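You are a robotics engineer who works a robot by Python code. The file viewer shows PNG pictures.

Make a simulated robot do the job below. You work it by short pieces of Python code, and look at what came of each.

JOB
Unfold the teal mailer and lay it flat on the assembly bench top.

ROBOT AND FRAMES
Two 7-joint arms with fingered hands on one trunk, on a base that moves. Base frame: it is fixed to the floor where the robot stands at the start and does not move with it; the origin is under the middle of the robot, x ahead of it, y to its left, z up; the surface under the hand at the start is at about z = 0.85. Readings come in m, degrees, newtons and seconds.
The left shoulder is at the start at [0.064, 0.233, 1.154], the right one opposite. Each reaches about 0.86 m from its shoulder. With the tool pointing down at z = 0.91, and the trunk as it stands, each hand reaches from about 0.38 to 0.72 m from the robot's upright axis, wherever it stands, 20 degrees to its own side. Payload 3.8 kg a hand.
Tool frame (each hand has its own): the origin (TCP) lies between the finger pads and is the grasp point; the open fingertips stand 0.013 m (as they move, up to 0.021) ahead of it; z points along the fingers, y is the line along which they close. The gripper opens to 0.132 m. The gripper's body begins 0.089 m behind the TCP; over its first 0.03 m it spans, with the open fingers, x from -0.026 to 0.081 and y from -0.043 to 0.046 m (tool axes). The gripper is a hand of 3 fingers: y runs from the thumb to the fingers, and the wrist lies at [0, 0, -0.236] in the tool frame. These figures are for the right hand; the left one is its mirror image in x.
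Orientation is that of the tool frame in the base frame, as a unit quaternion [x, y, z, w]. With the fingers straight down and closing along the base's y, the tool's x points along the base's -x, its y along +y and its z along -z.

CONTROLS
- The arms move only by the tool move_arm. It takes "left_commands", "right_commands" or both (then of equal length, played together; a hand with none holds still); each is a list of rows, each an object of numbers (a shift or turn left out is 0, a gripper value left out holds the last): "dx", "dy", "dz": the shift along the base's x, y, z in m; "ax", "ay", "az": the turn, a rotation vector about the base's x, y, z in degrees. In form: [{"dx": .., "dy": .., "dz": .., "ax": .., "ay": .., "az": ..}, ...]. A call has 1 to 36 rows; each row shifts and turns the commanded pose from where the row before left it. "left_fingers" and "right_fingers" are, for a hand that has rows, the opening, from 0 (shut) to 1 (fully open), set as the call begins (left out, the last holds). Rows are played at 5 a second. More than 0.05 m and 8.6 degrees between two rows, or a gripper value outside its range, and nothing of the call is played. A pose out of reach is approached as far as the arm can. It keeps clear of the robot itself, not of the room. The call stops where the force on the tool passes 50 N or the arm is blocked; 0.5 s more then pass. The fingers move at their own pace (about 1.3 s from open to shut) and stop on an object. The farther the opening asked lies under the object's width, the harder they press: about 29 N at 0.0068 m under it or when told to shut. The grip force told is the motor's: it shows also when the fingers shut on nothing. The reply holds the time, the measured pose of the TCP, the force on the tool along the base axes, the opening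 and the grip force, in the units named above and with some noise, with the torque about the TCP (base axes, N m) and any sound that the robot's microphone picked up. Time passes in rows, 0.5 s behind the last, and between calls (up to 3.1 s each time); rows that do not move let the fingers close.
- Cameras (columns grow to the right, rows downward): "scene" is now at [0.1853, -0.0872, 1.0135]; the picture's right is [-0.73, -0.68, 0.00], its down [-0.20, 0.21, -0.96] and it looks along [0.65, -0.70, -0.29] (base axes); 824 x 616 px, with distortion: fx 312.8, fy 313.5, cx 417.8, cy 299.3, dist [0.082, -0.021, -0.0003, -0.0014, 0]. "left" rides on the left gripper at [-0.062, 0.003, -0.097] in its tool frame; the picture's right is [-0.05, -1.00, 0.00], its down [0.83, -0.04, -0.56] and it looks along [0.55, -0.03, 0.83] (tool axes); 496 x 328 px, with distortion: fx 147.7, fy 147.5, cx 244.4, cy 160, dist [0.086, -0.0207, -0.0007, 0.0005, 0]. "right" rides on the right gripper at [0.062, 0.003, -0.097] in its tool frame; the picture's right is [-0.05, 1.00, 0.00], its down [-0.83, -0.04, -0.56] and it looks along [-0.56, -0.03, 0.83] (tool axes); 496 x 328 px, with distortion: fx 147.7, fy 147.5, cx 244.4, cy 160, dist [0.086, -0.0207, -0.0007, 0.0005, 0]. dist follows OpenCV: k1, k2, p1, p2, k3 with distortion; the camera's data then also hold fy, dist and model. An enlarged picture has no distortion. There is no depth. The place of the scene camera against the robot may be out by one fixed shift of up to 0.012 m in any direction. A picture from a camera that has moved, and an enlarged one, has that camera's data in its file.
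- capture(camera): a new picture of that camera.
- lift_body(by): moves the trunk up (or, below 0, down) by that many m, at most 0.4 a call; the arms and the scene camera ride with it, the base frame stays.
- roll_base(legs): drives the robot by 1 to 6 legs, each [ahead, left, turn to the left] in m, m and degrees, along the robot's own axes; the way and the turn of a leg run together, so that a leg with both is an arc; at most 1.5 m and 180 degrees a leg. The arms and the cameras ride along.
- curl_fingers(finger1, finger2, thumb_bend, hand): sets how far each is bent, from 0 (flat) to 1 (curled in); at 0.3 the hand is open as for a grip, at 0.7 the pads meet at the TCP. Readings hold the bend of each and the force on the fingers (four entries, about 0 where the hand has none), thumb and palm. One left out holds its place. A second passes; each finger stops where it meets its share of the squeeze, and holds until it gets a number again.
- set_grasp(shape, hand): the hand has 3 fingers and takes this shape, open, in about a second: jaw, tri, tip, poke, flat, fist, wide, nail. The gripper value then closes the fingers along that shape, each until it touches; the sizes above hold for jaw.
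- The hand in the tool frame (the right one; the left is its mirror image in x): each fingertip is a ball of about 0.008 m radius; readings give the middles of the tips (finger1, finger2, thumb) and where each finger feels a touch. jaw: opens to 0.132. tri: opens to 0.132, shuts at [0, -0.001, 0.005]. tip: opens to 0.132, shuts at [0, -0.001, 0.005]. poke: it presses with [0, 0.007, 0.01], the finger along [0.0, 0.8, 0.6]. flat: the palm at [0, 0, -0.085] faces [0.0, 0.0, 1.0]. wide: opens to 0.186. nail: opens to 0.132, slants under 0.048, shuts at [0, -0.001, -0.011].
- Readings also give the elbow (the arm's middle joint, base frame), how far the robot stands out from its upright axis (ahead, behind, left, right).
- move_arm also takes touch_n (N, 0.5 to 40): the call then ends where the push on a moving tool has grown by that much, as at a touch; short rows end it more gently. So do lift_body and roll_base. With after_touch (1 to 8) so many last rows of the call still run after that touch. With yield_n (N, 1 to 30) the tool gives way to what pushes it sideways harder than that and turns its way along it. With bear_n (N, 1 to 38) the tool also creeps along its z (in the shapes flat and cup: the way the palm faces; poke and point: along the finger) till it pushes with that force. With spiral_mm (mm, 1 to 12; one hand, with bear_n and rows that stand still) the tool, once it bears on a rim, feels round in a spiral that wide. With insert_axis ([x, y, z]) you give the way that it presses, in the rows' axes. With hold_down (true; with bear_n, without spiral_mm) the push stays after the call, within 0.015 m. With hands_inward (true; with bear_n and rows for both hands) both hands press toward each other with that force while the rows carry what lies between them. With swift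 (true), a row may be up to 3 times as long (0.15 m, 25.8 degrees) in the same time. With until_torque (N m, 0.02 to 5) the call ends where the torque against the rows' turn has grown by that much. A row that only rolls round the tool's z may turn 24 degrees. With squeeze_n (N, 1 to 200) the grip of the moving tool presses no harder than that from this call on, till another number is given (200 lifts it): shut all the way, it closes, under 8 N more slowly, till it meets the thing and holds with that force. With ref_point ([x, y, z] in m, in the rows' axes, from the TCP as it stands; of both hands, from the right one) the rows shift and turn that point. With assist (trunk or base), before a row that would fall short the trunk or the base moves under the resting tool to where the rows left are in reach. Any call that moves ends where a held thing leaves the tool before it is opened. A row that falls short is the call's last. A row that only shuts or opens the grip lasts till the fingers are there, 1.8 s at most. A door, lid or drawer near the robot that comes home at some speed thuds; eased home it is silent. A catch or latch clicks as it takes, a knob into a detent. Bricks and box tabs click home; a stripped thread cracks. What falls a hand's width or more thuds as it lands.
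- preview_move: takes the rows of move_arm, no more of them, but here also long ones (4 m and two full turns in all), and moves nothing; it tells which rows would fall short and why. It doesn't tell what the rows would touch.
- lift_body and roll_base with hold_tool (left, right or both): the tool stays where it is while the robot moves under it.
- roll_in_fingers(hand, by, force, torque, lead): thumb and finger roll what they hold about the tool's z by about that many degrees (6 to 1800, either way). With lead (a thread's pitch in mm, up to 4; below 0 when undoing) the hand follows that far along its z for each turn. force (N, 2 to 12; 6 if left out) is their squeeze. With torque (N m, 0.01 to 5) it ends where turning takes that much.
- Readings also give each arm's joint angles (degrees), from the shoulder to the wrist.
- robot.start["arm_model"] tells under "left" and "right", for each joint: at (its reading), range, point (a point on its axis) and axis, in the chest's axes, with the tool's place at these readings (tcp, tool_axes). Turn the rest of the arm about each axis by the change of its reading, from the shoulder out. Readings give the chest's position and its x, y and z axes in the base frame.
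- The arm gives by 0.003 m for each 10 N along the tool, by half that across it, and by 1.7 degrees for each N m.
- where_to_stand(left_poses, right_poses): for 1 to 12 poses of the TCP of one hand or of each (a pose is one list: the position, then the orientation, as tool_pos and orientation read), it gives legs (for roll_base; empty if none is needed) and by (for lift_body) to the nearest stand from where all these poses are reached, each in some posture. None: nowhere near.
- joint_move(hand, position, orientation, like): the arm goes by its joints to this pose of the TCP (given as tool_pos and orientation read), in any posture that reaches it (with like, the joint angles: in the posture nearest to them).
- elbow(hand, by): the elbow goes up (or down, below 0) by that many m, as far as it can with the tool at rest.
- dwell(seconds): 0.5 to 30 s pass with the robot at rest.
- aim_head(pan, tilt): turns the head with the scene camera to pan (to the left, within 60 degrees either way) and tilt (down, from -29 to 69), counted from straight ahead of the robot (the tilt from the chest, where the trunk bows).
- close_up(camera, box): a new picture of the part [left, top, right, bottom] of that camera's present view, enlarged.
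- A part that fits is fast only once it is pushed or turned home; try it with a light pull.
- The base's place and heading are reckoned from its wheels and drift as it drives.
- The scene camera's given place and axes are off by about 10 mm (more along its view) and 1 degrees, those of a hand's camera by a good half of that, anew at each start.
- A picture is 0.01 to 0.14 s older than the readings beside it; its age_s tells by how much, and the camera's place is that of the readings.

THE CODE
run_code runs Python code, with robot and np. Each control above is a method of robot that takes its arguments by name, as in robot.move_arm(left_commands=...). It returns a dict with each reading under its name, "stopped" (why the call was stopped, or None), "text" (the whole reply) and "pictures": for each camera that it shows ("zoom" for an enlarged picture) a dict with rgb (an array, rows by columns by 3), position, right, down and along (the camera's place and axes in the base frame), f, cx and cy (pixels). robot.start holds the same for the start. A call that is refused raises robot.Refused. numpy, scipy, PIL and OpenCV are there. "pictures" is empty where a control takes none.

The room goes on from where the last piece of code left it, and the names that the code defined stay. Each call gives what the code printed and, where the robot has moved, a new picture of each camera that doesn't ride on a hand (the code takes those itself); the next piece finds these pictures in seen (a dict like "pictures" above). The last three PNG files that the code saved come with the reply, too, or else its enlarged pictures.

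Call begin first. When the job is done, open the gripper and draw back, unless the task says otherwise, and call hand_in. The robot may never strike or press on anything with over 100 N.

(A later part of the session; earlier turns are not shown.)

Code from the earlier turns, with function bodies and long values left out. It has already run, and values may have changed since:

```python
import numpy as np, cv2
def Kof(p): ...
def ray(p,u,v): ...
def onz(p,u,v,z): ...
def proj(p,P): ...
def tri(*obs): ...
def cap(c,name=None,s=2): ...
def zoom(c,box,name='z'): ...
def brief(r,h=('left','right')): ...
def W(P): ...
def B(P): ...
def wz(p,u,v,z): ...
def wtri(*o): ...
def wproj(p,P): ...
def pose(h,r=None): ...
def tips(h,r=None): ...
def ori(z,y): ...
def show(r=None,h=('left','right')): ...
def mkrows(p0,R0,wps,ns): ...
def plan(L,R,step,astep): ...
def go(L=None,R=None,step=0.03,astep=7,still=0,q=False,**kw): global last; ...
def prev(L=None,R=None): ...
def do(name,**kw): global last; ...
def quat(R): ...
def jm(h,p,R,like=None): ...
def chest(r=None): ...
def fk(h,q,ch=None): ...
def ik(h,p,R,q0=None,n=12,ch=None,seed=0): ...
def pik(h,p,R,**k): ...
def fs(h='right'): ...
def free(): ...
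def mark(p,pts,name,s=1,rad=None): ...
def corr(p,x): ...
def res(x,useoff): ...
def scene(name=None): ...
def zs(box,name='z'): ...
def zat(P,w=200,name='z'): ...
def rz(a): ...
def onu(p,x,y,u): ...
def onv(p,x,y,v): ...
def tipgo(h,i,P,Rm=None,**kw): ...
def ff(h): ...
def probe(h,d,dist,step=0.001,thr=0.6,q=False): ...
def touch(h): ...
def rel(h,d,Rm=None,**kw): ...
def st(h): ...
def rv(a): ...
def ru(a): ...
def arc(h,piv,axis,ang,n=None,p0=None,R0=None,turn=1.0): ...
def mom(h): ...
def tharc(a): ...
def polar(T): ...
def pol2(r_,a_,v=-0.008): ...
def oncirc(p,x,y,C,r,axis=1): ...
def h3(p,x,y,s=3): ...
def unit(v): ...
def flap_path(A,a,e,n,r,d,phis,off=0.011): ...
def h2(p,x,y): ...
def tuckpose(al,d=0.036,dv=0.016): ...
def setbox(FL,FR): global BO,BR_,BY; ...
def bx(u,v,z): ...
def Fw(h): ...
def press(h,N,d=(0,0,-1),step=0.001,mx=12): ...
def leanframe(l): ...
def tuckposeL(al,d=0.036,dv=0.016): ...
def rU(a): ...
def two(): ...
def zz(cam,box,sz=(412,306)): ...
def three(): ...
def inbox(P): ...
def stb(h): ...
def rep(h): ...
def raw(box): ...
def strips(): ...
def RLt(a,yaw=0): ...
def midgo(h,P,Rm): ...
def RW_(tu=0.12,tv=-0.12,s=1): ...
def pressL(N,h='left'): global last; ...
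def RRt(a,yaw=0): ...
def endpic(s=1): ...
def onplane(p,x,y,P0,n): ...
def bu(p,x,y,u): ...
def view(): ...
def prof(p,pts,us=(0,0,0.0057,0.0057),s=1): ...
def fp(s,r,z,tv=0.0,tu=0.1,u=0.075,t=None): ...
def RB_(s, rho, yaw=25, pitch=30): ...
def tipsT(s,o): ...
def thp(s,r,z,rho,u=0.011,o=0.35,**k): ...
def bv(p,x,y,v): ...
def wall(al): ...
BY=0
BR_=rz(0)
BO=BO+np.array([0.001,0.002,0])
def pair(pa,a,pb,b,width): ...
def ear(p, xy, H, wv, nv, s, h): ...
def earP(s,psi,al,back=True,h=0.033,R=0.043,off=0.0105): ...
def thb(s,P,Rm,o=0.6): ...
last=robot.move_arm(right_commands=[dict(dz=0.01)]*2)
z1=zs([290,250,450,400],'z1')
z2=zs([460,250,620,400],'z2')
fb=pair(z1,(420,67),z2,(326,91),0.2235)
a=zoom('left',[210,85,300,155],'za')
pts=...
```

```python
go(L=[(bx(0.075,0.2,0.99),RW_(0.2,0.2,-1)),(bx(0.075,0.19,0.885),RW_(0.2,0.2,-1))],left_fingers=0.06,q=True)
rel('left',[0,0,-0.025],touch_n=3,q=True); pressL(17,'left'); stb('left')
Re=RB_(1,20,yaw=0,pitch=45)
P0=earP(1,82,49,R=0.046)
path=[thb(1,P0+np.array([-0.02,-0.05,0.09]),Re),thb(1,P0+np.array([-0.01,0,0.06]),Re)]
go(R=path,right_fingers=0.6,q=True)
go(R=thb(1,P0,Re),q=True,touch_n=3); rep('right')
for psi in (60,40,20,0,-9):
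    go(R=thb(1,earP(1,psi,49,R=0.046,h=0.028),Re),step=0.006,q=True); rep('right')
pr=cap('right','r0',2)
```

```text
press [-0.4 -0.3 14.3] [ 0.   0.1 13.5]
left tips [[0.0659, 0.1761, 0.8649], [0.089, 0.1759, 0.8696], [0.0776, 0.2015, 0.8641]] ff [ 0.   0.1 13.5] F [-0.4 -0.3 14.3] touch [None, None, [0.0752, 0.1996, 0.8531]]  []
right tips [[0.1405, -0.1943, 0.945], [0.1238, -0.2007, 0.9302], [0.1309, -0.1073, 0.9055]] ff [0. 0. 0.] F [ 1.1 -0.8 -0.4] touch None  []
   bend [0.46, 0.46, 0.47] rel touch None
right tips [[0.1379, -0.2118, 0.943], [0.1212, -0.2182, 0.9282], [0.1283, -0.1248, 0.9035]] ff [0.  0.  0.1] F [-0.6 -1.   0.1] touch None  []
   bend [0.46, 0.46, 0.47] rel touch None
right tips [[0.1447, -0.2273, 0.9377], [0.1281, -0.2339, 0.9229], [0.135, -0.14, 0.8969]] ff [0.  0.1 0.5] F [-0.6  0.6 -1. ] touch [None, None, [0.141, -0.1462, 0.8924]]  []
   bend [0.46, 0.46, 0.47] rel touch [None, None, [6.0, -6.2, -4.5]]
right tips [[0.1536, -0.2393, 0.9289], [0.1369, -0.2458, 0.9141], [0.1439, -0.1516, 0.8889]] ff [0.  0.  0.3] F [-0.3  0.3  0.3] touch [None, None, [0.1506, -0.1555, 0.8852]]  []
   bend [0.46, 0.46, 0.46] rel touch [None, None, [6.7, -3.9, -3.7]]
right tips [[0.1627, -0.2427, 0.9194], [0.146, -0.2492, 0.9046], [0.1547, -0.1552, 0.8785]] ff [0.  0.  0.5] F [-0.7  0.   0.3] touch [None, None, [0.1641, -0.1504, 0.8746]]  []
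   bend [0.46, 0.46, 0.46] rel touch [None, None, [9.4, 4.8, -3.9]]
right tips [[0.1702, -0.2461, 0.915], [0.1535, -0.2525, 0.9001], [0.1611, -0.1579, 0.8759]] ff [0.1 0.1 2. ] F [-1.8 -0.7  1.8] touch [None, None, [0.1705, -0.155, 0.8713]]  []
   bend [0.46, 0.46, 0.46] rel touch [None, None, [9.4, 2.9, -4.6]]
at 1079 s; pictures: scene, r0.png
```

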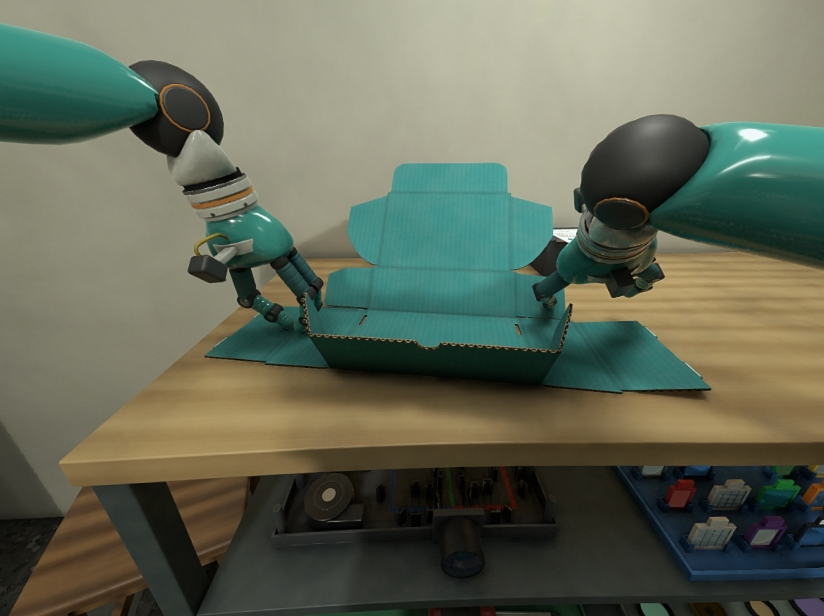

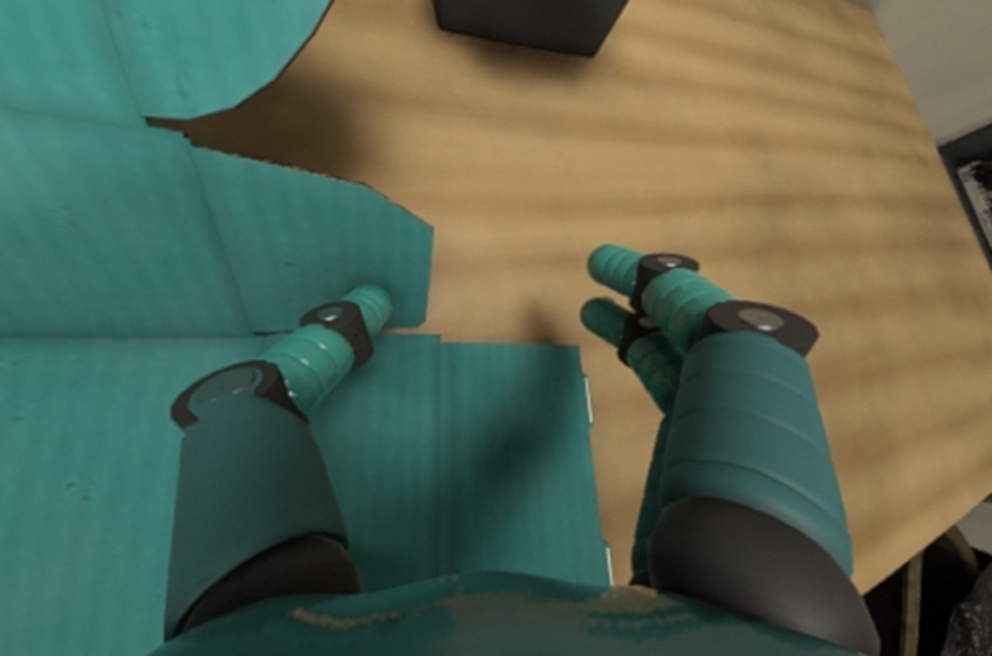

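```python
go(R=thb(1,bx(0.156,-0.169,0.872),Re),step=0.004,q=True); rep('right')
for u_ in (0.160,0.165):
    go(R=thb(1,bx(u_,-0.169,0.868),Re),step=0.004,q=True,still=1); rep('right')
    if ff('right')[2]>4.5: break
go(R=[thb(1,bx(0.14,-0.165,0.885),Re),thb(1,bx(0.10,-0.2,0.97),Re),(bx(0.13,-0.17,1.0),RW_(0.25,0.3))],step=0.015,q=True,still=1)
a=zoom('right',[196,85,286,155],'za'); z2=zs([460,250,620,400],'z2')
```

```text
right tips [[0.1642, -0.2571, 0.9104], [0.1475, -0.2636, 0.8956], [0.1562, -0.17, 0.8703]] ff [0.  0.  0.2] F [-0.8 -0.1  0.4] touch [None, None, [0.167, -0.166, 0.8654]]  []
   bend [0.46, 0.46, 0.46] rel touch [None, None, [10.8, 4.0, -4.9]]
right tips [[0.1682, -0.2555, 0.9089], [0.1515, -0.262, 0.8942], [0.1596, -0.1692, 0.8689]] ff [0.  0.1 2.2] F [-1.3 -0.4  1. ] touch [None, None, [0.1694, -0.1657, 0.8643]]  []
   bend [0.46, 0.46, 0.46] rel touch [None, None, [9.8, 3.5, -4.6]]
right tips [[0.174, -0.2568, 0.9091], [0.1574, -0.2633, 0.8942], [0.1646, -0.1697, 0.8697]] ff [0.1 0.1 3.4] F [-2.   0.5  3.1] touch [None, None, [0.1737, -0.1648, 0.8638]]  []
   bend [0.46, 0.46, 0.46] rel touch [None, None, [9.0, 5.0, -5.9]]
at 1088 s; pictures: scene, za.png, z2.png
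```

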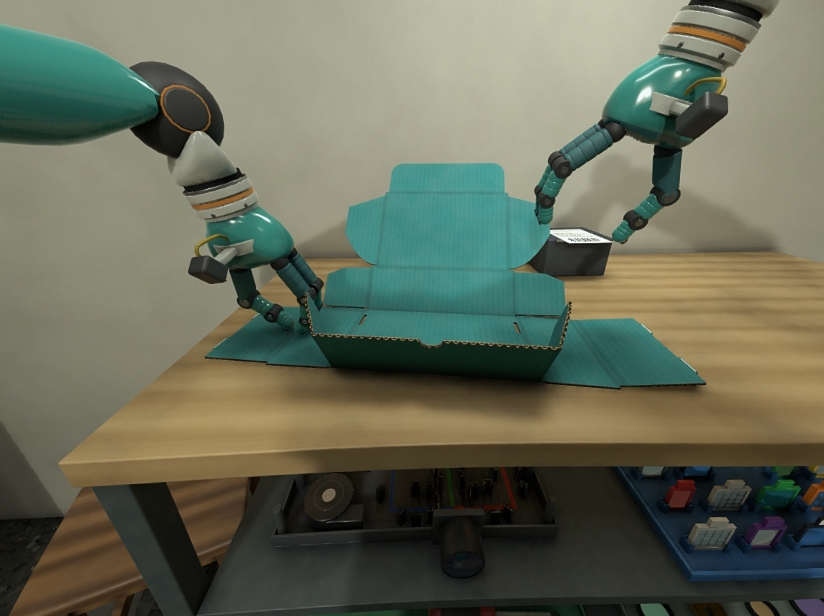

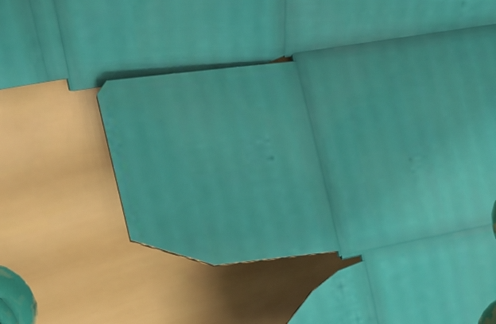

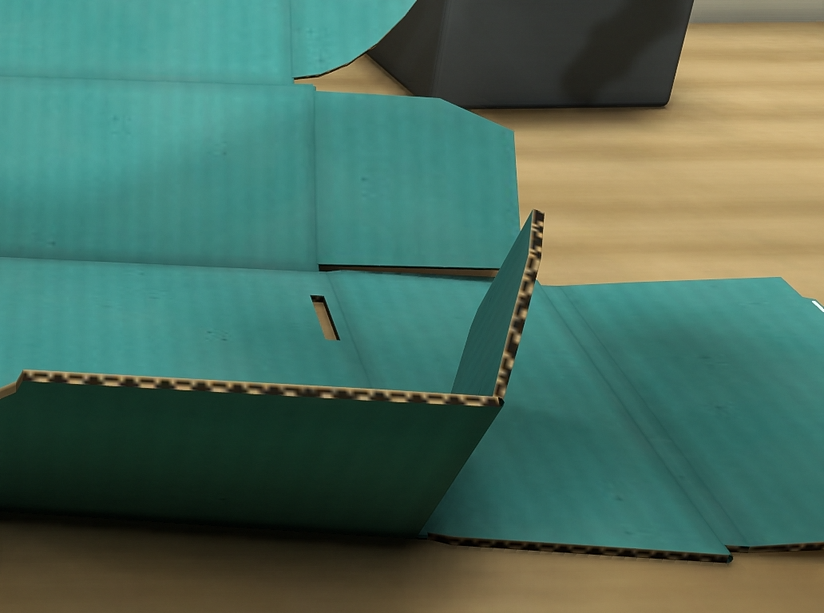

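```python
scene('s0')
```

```text
at 1088 s; pictures: s0.png
```

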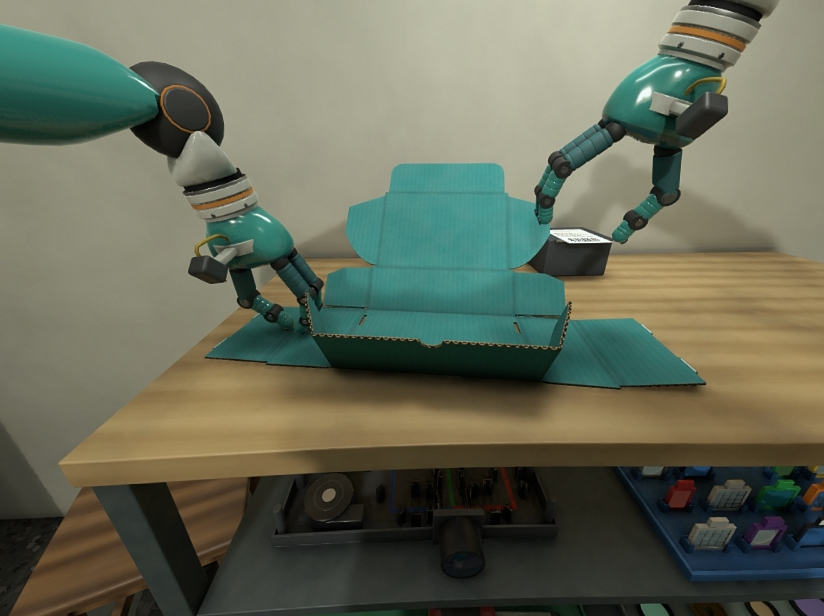

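```python
z1=zs([270,260,400,390],'z1'); z2=zs([490,270,620,400],'z2'); print(z1['rgb'].shape)
print(pose('left'),pose('right')); stb('left')
```

```text
(613, 824, 3)
(array([0.565 , 0.1659, 0.8684]), array([[ 0.9711, -0.1621,  0.175 ],
       [-0.1241, -0.9699, -0.2096],
       [ 0.2038,  0.1818, -0.962 ]])) (array([ 0.574 , -0.1963,  0.9959]), array([[-0.9617,  0.0538,  0.2687],
       [ 0.124 ,  0.9598,  0.2519],
       [-0.2444,  0.2756, -0.9297]]))
left tips [[0.0652, 0.1754, 0.8631], [0.0883, 0.1752, 0.8677], [0.0769, 0.2001, 0.8635]] ff [ 0.   0.  11.9] F [ 0.7 -0.9 12.3] touch [None, None, [0.0742, 0.1988, 0.8526]]  []
at 1088 s; pictures: z1.png, z2.png
```

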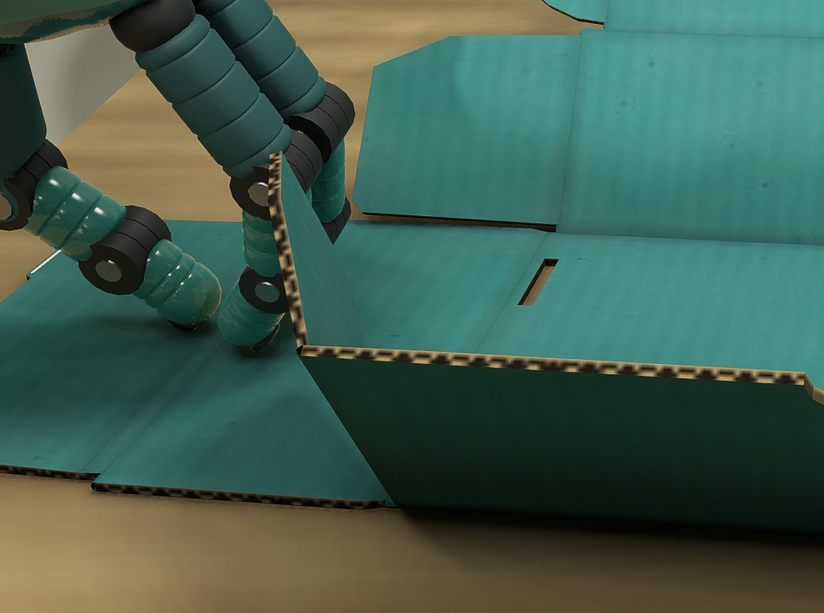

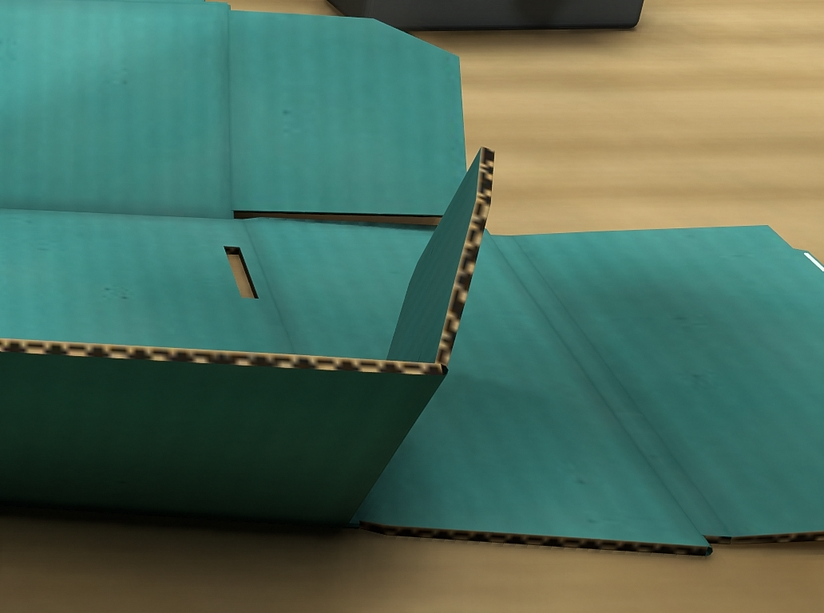

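```python
FL=wz(z1,393,508,.85);FR=wz(z2,354,526,.85);print(FL,FR); setbox(FL,FR)
print(inbox(wz(z1,93,491,.851)),inbox(wz(z2,711,555,.851)))
print(pair(z1,(301,351),z2,(444,370),0.225))
for z in [0.905,0.91,0.915,0.92]:
    print(z,inbox(wz(z1,301,351,z)),inbox(wz(z2,444,370,z)))
print(inbox(wz(z1,555,232,.853)),inbox(wz(z2,240,219,.853)))
cap('right','cr');cap('left','cl');None
```

```text
[0.482  0.0993 0.85  ] [ 0.4568 -0.1265  0.85  ]
box [ 0.4694 -0.0136  0.85  ] -6.4 0.2273
[[-0.0022  0.1873  0.851 ]] [[-0.0033 -0.1873  0.851 ]]
(array([-0.0333,  0.1132,  0.913 ]), array([-0.0338, -0.1117,  0.913 ]))
0.905 [[-0.0205  0.1198  0.905 ]] [[-0.021  -0.1169  0.905 ]]
0.91 [[-0.0285  0.1157  0.91  ]] [[-0.029  -0.1137  0.91  ]]
0.915 [[-0.0365  0.1116  0.915 ]] [[-0.037  -0.1104  0.915 ]]
0.92 [[-0.0445  0.1075  0.92  ]] [[-0.045  -0.1072  0.92  ]]
[[0.1432 0.1108 0.853 ]] [[ 0.1424 -0.1137  0.853 ]]
at 1088 s; pictures: cr.png, cl.png
```

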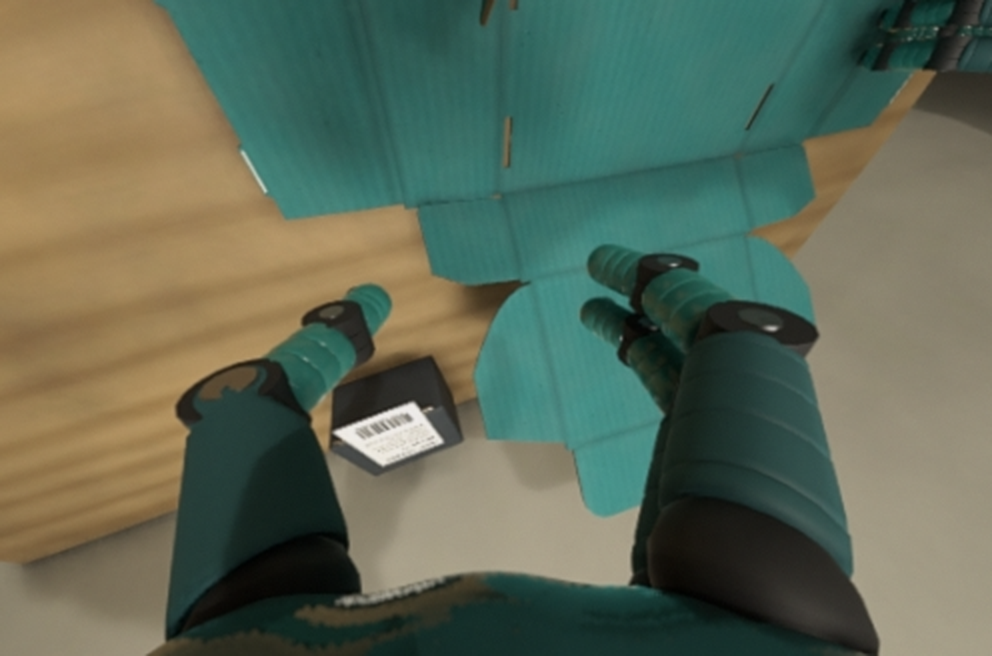

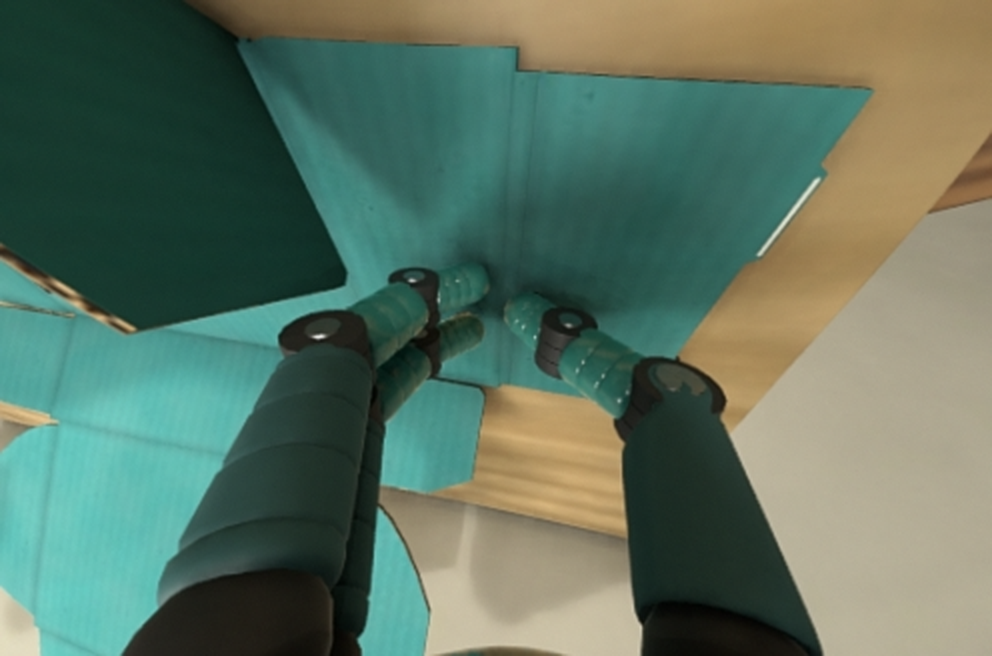

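```python
Rr=RW_(0.2,0.2,1)
go(R=(bx(0.08,-0.19,0.96),Rr),right_fingers=0.06,still=4,q=True)
go(R=(bx(0.08,-0.19,0.885),Rr),q=True); stb('right')
go(R=(bx(0.08,-0.19,0.862),Rr),step=0.004,touch_n=4,q=True); stb('right')
pressL(11,'right'); stb('right'); stb('left')
scene('s0')
```

```text
right tips [[0.0697, -0.1778, 0.8781], [0.0935, -0.1786, 0.8834], [0.0821, -0.2022, 0.8769]] ff [0.  0.1 0.1] F [-0.7 -0.2  0.1] touch None  []
right tips [[0.0703, -0.1759, 0.8658], [0.0942, -0.1767, 0.8711], [0.0827, -0.2003, 0.8646]] ff [0.1 0.  0.3] F [ 0.5 -0.8  1.8] touch [None, None, [0.0801, -0.2, 0.8534]] stopped in row 6 (right hand): the force on the tool changed by as much as was asked; the commanded pose now lies on the row's line, as far along as the tool got []
press [-0.6 -1.9  9.2] [0.  0.  8.6]
right tips [[0.0704, -0.1775, 0.8645], [0.0942, -0.1784, 0.8699], [0.0832, -0.2017, 0.8632]] ff [0.  0.  8.6] F [-0.6 -1.9  9.2] touch [None, None, [0.0801, -0.2009, 0.853]]  []
left tips [[0.0659, 0.177, 0.8663], [0.089, 0.1763, 0.871], [0.0775, 0.2015, 0.8659]] ff [0.  0.  3.1] F [1.2 0.3 4.5] touch [None, None, [0.0751, 0.2017, 0.8547]]  []
at 1096 s; pictures: scene, s0.png
```

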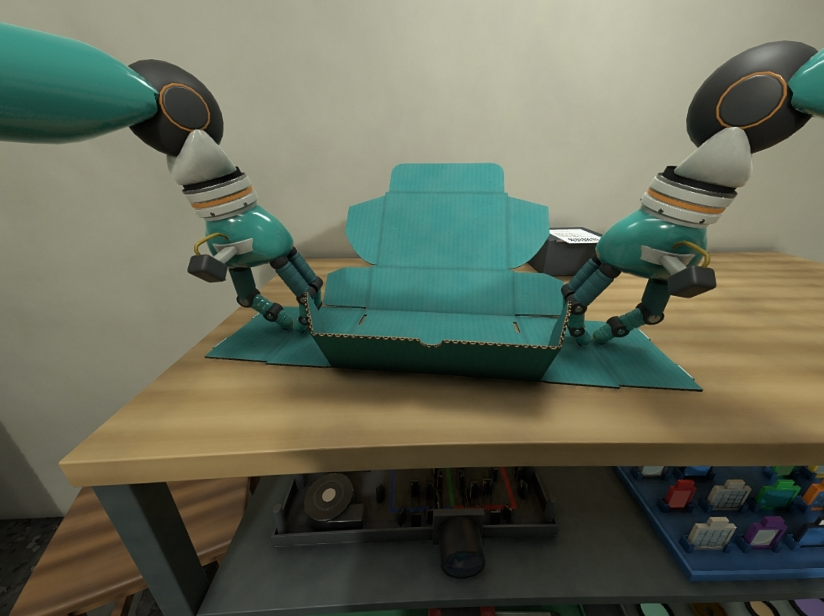

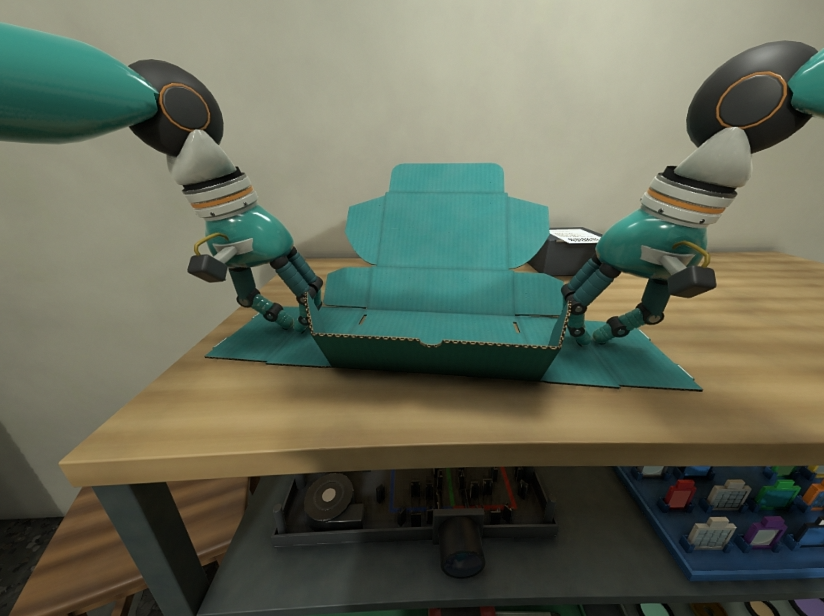

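```python
def slide(du,dv,dyaw,hands=('left','right'),st=0.008):
    global last,BO,BY,BR_
    n=int(max(3,np.ceil((np.hypot(du,dv)+0.2*abs(np.radians(dyaw)))/st)))
    c={}
    for h in hands:
        p=pose(h)[0];P=[BO+np.array([du,dv,0])*i/n+rz(dyaw*i/n)@(p-BO) for i in range(n+1)]
        Pb=[np.ravel(B(x)) for x in P]
        c[h+'_commands']=[dict(dx=float(b[0]-a[0]),dy=float(b[1]-a[1]),az=float(dyaw/n)) for a,b in zip(Pb[:-1],Pb[1:])]
    last=robot.move_arm(**c)
    BO=BO+np.array([du,dv,0]);BY+=dyaw;BR_=rz(BY)
    for h in hands: stb(h)
pressL(10,'left')
slide(-0.02,0,6.4)
scene('s0')
```

```text
press [-0.   1.8  8.6] [0.  0.1 8.2]
left tips [[0.0668, 0.176, 0.8646], [0.0899, 0.1751, 0.8693], [0.0784, 0.1995, 0.8641]] ff [0.  0.  6.3] F [ 2.1 -1.5  6. ] touch [None, None, [0.0762, 0.1998, 0.8527]]  []
right tips [[0.0702, -0.1785, 0.8649], [0.094, -0.1793, 0.8702], [0.0829, -0.204, 0.8631]] ff [ 0.   0.  11.5] F [-3.  -4.5 11.4] touch [None, None, [0.0806, -0.2039, 0.8516]]  []
at 1101 s; pictures: scene, s0.png
```

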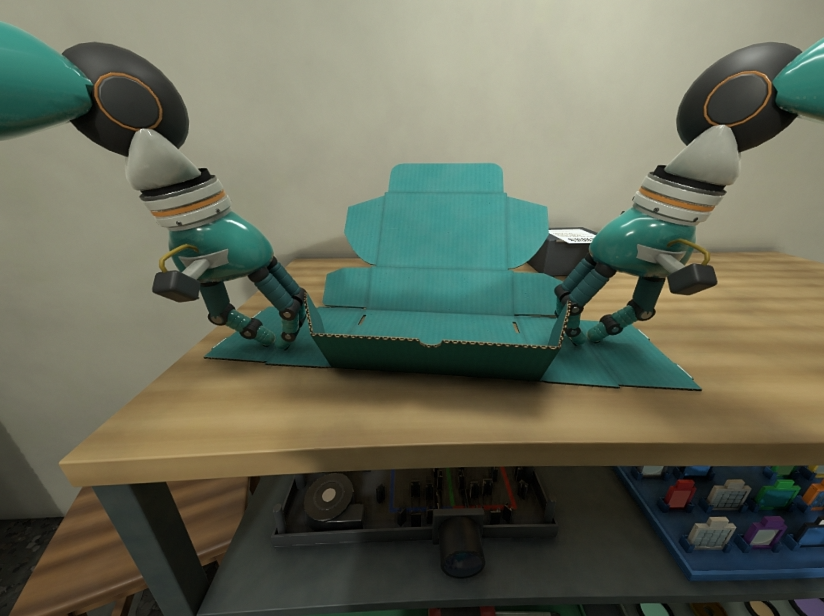

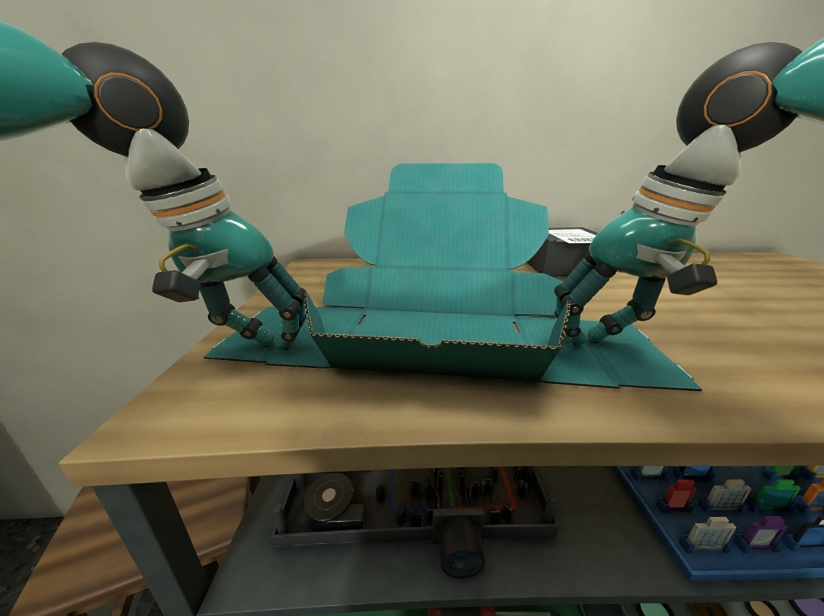

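```python
setbox(FL,FR)
pl,Rl=pose('left');pr,Rr=pose('right')
go(L=[(pl+[0,0.0,0.015],None),(pl+[0,0.03,0.04],None),(pl+[0,0.04,0.13],None)],R=[(pr+[0,0,0.015],None),(pr+[0,-0.03,0.04],None),(pr+[0,-0.04,0.13],None)],q=True)
do('roll_base',legs=[[-0.10,0,0]]);print(last['text'][:600])
do('aim_head',pan=0,tilt=28)
p=scene('s0');print(W(p['position']))
```

```text
box [ 0.4694 -0.0136  0.85  ] -6.4 0.2273
clock: 1105.6
left_tool_pos: [0.3735, -0.2129, 0.9943]
left_orientation: [0.965, -0.222, 0.081, 0.112]
left_wrist_force: [0.7, 0.5, 0.0]
left_moment: [-0.01, -0.01, -0.01]
left_grip_width: 0.0088
left_grip_force: 0.1
left_shape: jaw
left_bend: [0.68, 0.68, 0.67]
left_finger forces: [0.0, 0.0, 0.1, 0.0, 0.1, 0.0]
left_fingertips: [[-0.0113, 0.0121, 0.0054], [0.0123, 0.0124, 0.0057], [-0.0001, -0.0132, 0.0045]]
left_joint angles: [79.0, 63.7, -58.6, 92.8, 89.2, -80.0, -46.0]
left_elbow: [0.2183, 0.1164, 1.1915]
right_tool_pos: [0.1882, -0.6339, 0.9942]
right_orientation: [0.2, 0.97, 0.071, 0.115
[0.0891 0.0055 1.061 ]
at 1107 s; pictures: scene, s0.png
```

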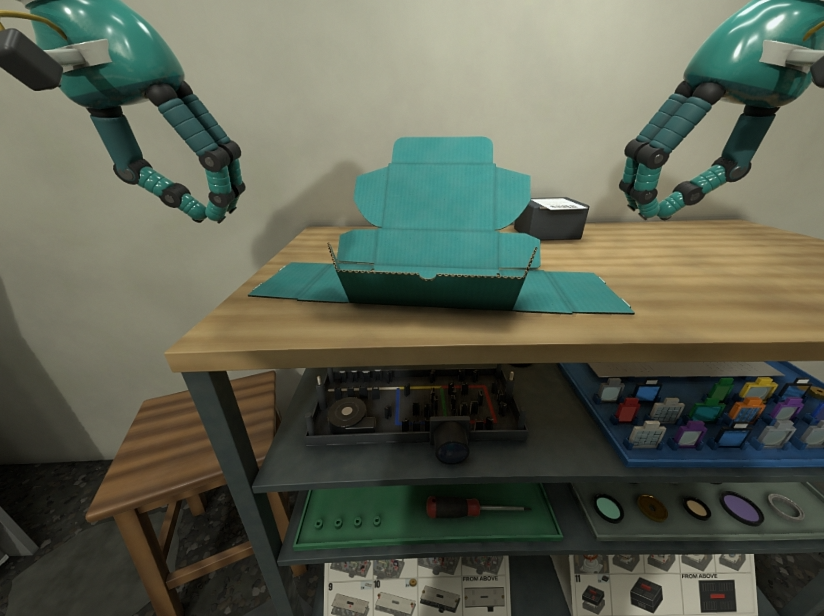

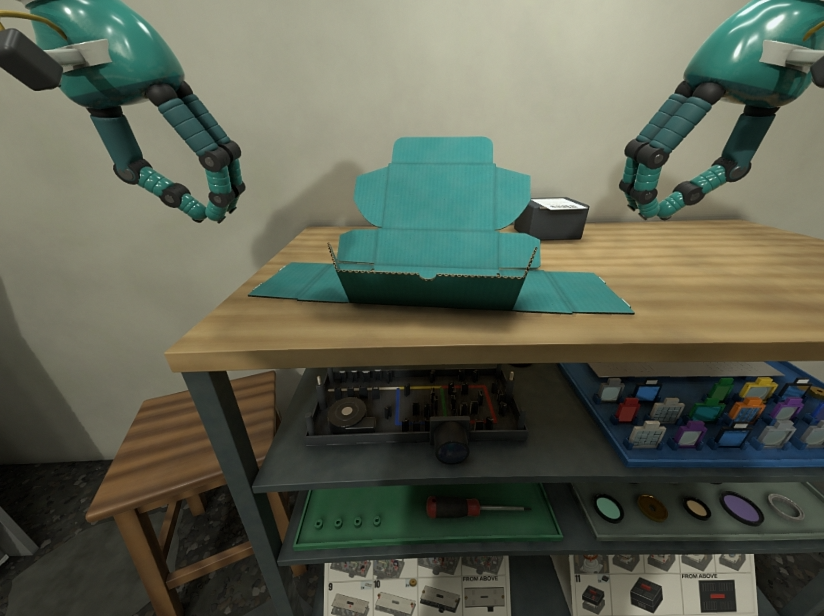

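```python
z1=zs([290,235,390,335],'z1'); z2=zs([480,235,580,335],'z2')
for x,y in [(166,353),(400,348),(600,345),(820,342)]: print(wz(p,x,y,.85))
w,n=wall(62)
Rp=ori(-w,n); Pp=bx(0,-0.04,0.8515)+0.05*w
prev(R=[(Pp+0.07*w,Rp),(Pp,Rp),(Pp+[-0.105,0,0],rz(6.4)@Rp)])
```

```text
[0.3711 0.2695 0.85  ]
[0.3743 0.0231 0.85  ]
[ 0.3799 -0.2001  0.85  ]
[ 0.3873 -0.4357  0.85  ]
every row is in reach
right fingertips at the last pose, as now bent (base frame): [[0.199, -0.415, 0.898], [0.189, -0.437, 0.897], [0.174, -0.417, 0.887]]
at 1107 s; pictures: scene, z1.png, z2.png
```

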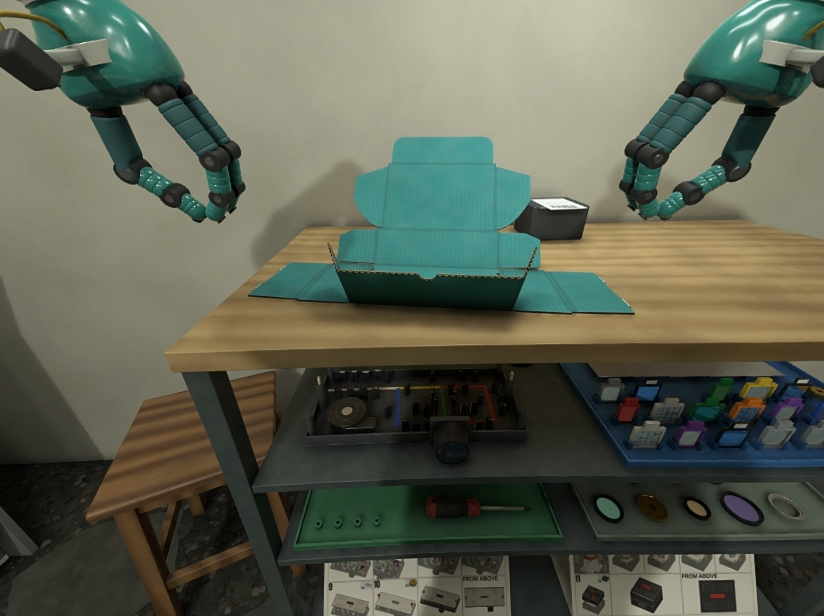

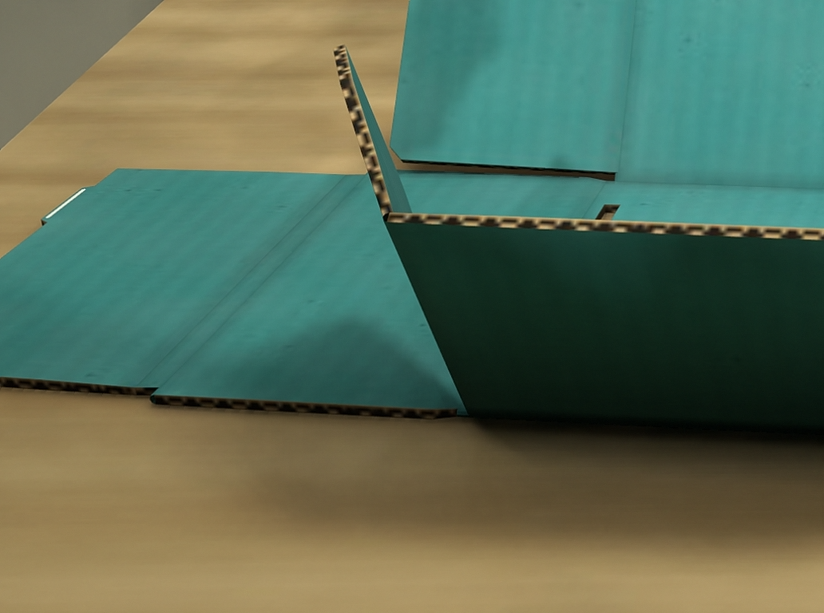

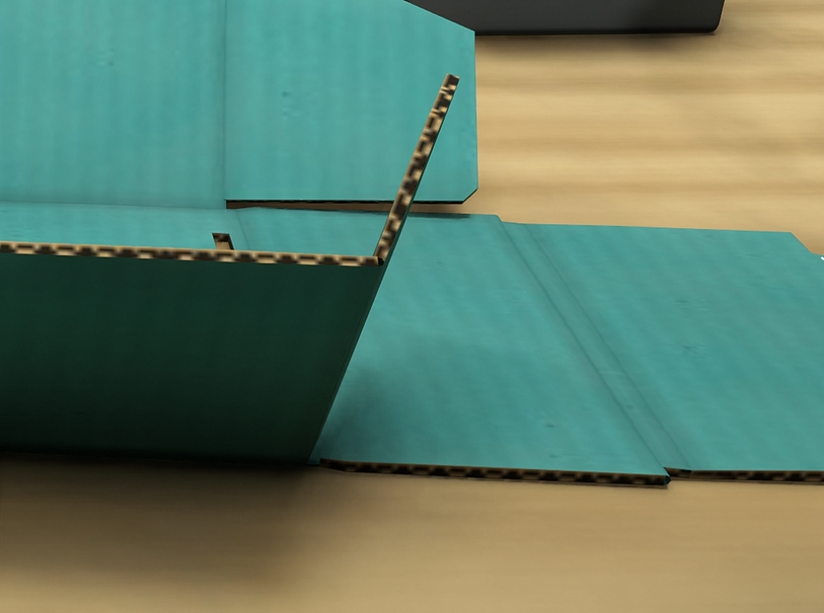

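```python
FL=wz(z1,467,417,.85);FR=wz(z2,309,465,.85);print(FL,FR); setbox(FL,FR)
print(pair(z1,(386,217),z2,(381,261),0.225))
w,n=wall(62)
Rp=ori(-w,n); Pp=bx(0.0015,-0.04,0.8515)+0.05*w
go(R=(Pp+0.075*w,Rp),right_fingers=0.3,q=True); stb('right')
go(R=(Pp,Rp),step=0.012,touch_n=4,q=True); stb('right')
scene('s0');cap('right','cr');None
```

```text
[0.4803 0.0987 0.85  ] [ 0.4563 -0.1248  0.85  ]
box [ 0.4683 -0.013   0.85  ] -6.1 0.2248
(array([-0.0326,  0.1128,  0.913 ]), array([-0.0325, -0.1119,  0.913 ]))
right tips [[-0.0313, -0.0289, 0.9718], [-0.0313, -0.0527, 0.9717], [-0.0817, -0.0411, 0.9458]] ff [0.1 0.  0. ] F [0.5 0.5 0.2] touch None  []
right tips [[0.0056, -0.0269, 0.9031], [0.0055, -0.0507, 0.903], [-0.0449, -0.0392, 0.8771]] ff [0.  0.  0.1] F [-0.5  1.1 -0.6] touch None  []
at 1114 s; pictures: scene, s0.png, cr.png
```

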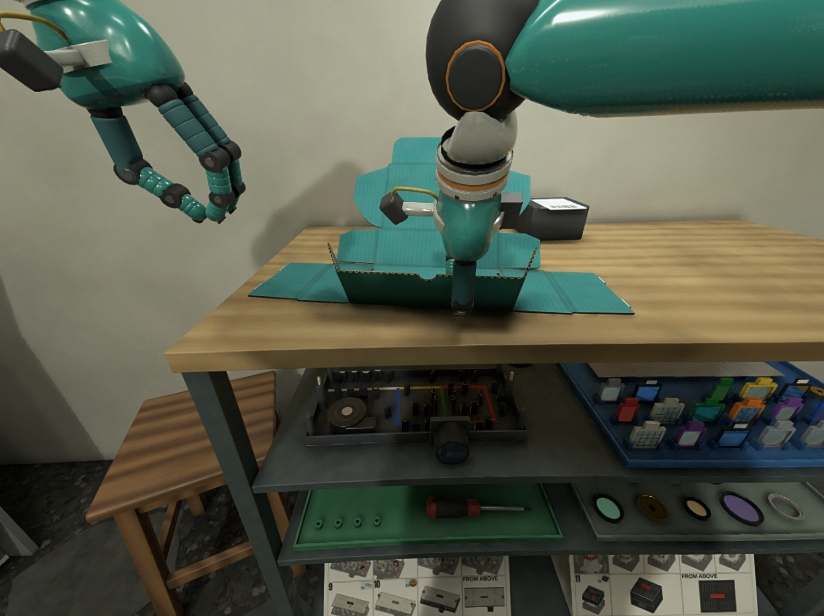

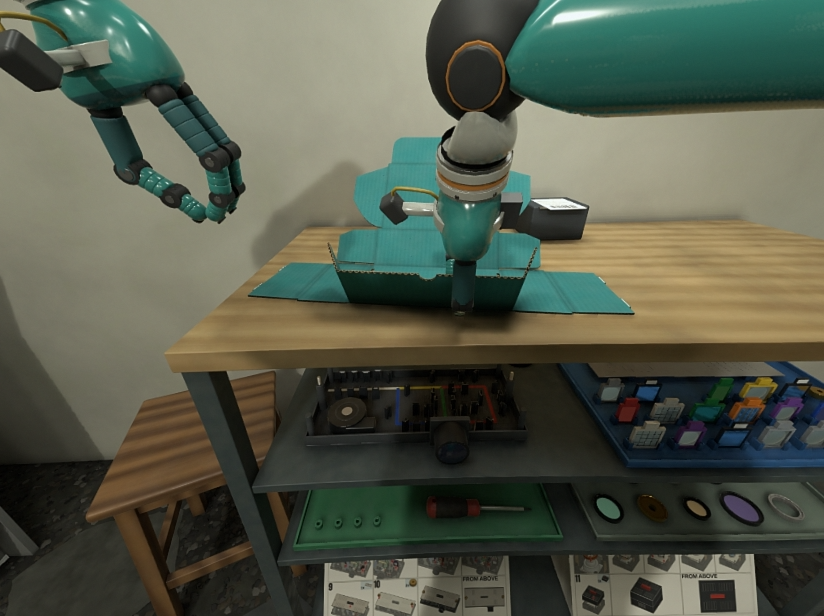

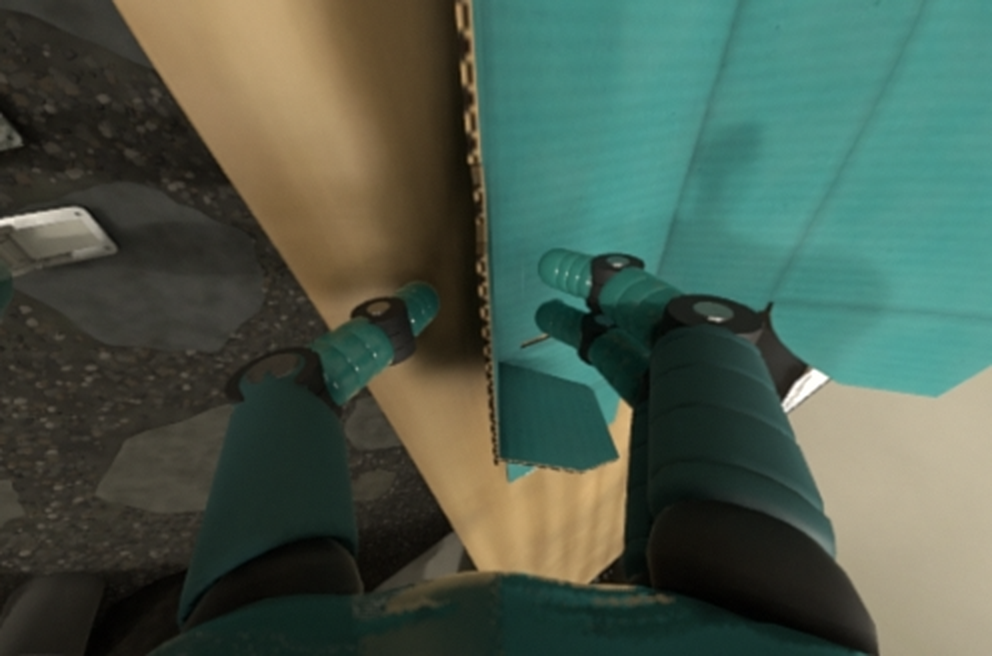

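```python
go(R=(None,None),right_fingers=0.0,squeeze_n=15,still=6,q=True); stb('right')
slide(-0.05,0,7.4,hands=('right',))
slide(-0.044,-0.002,0,hands=('right',))
p=scene('s0')
z1=zs([260,280,400,400],'z1'); z2=zs([480,280,620,400],'z2')
```

```text
right tips [[-0.0108, -0.0272, 0.8947], [-0.0098, -0.0519, 0.8951], [-0.023, -0.0388, 0.8881]] ff [ 6.8  7.2 13.8] F [ 0.2 -0.   0.1] touch [[-0.0149, -0.0269, 0.8919], [-0.0152, -0.0501, 0.8916], [-0.0182, -0.0391, 0.8914]]  []
right tips [[-0.0096, -0.027, 0.8952], [-0.01, -0.0513, 0.8955], [-0.0219, -0.0385, 0.8886]] ff [ 7.4  6.3 13.5] F [ 0.  -0.3  0.3] touch [[-0.0145, -0.0264, 0.8929], [-0.0142, -0.0493, 0.8931], [-0.017, -0.0389, 0.8919]]  []
right tips [[-0.0098, -0.0284, 0.8952], [-0.0102, -0.0527, 0.8955], [-0.0221, -0.0399, 0.8886]] ff [ 7.3  6.6 13.9] F [ 0.1 -0.2  0.2] touch [[-0.0136, -0.0281, 0.8932], [-0.0142, -0.0514, 0.8929], [-0.0174, -0.0398, 0.8924]]  []
at 1121 s; pictures: scene, s0.png, z1.png, z2.png
```

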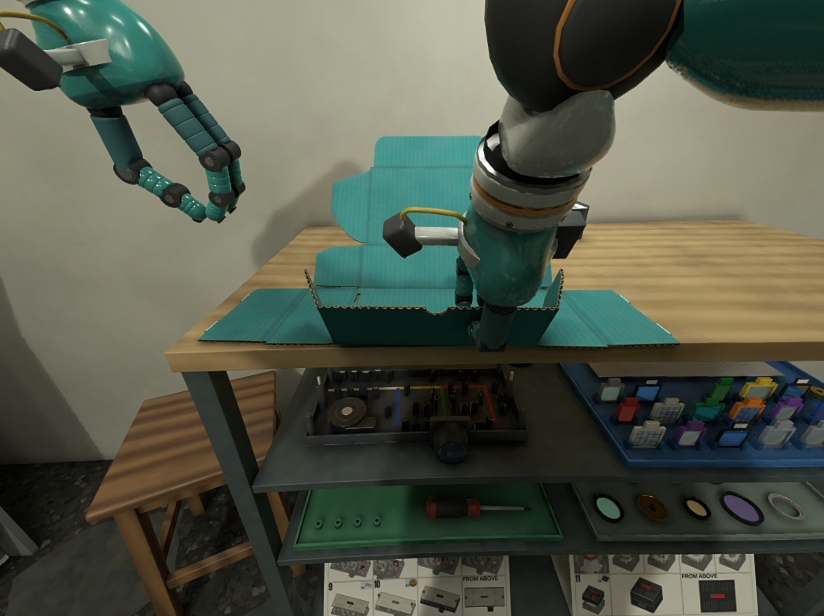

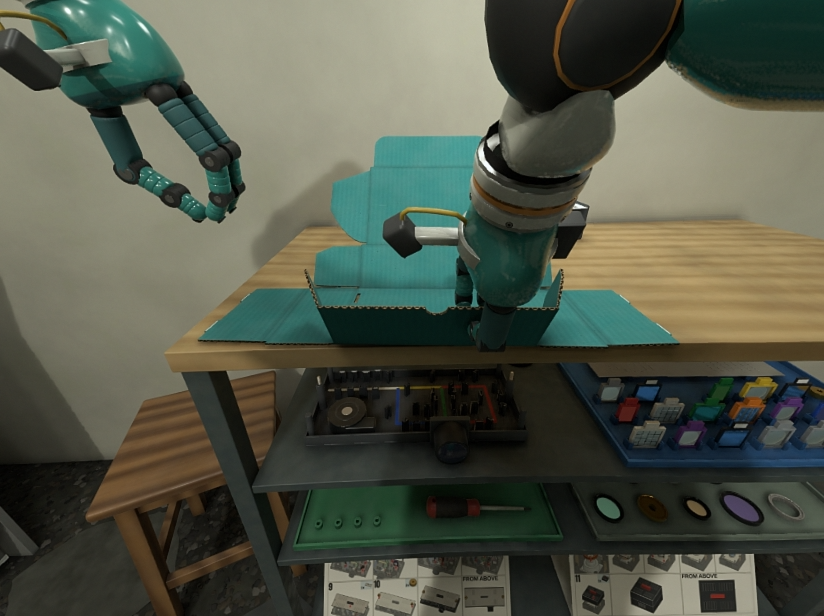

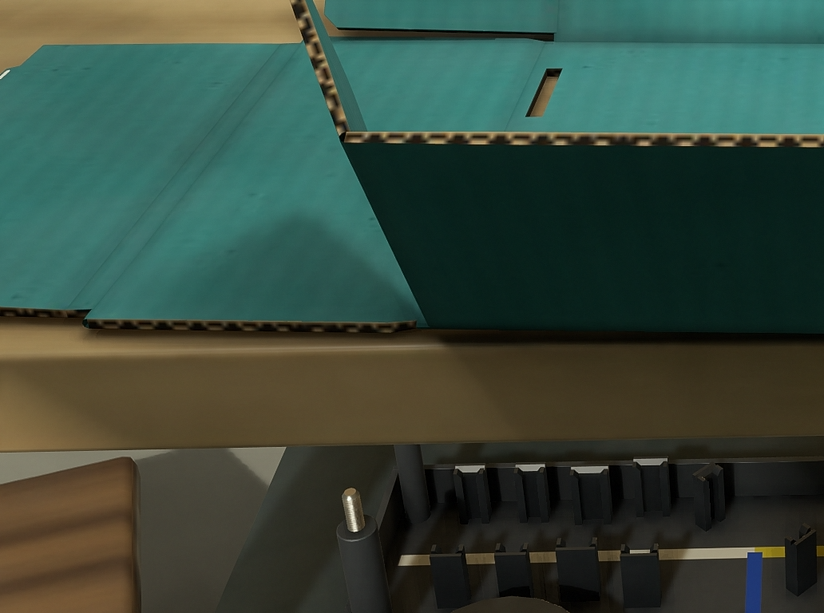

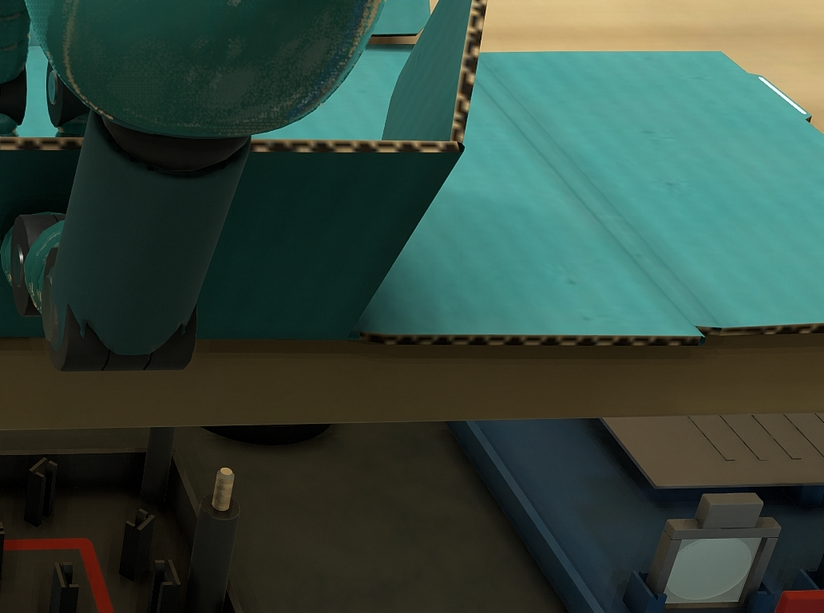

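```python
slide(-0.007,0,1.8,hands=('right',))
Rl=RW_(0.2,0.2,-1)
go(L=[(bx(0.085,0.2,0.99),Rl),(bx(0.085,0.19,0.885),Rl)],q=True)
go(L=(bx(0.085,0.19,0.862),Rl),step=0.004,touch_n=4,q=True); stb('left')
go(R=(None,None),right_fingers=0.35,still=6,q=True); stb('right')
pressL(14,'left')
p=scene('s0')
z1=zs([260,280,400,400],'z1'); z2=zs([480,280,620,400],'z2')
```

```text
right tips [[-0.0081, -0.0286, 0.8961], [-0.0087, -0.053, 0.8955], [-0.0206, -0.0403, 0.8886]] ff [ 7.6  6.4 13.9] F [ 0.1 -0.1 -0.5] touch [[-0.0134, -0.0282, 0.8936], [-0.0138, -0.0521, 0.893], [-0.0168, -0.0404, 0.8918]]  []
left tips [[0.0748, 0.1772, 0.8658], [0.098, 0.1768, 0.8702], [0.0865, 0.201, 0.8643]] ff [0.  0.  1.7] F [-0.8 -0.1  2.7] touch [None, None, [0.0825, 0.201, 0.8544]] stopped in row 6 (left hand): the force on the tool changed by as much as was asked; the commanded pose now lies on the row's line, as far along as the tool got []
right tips [[0.0105, -0.0288, 0.9044], [0.0106, -0.0525, 0.9046], [-0.045, -0.0406, 0.8754]] ff [0. 0. 0.] F [ 0.1  0.1 -0.2] touch None  []
press [-2.1  1.3 11.5] [ 0.1  0.1 11.2]
at 1131 s; pictures: scene, s0.png, z1.png, z2.png
```

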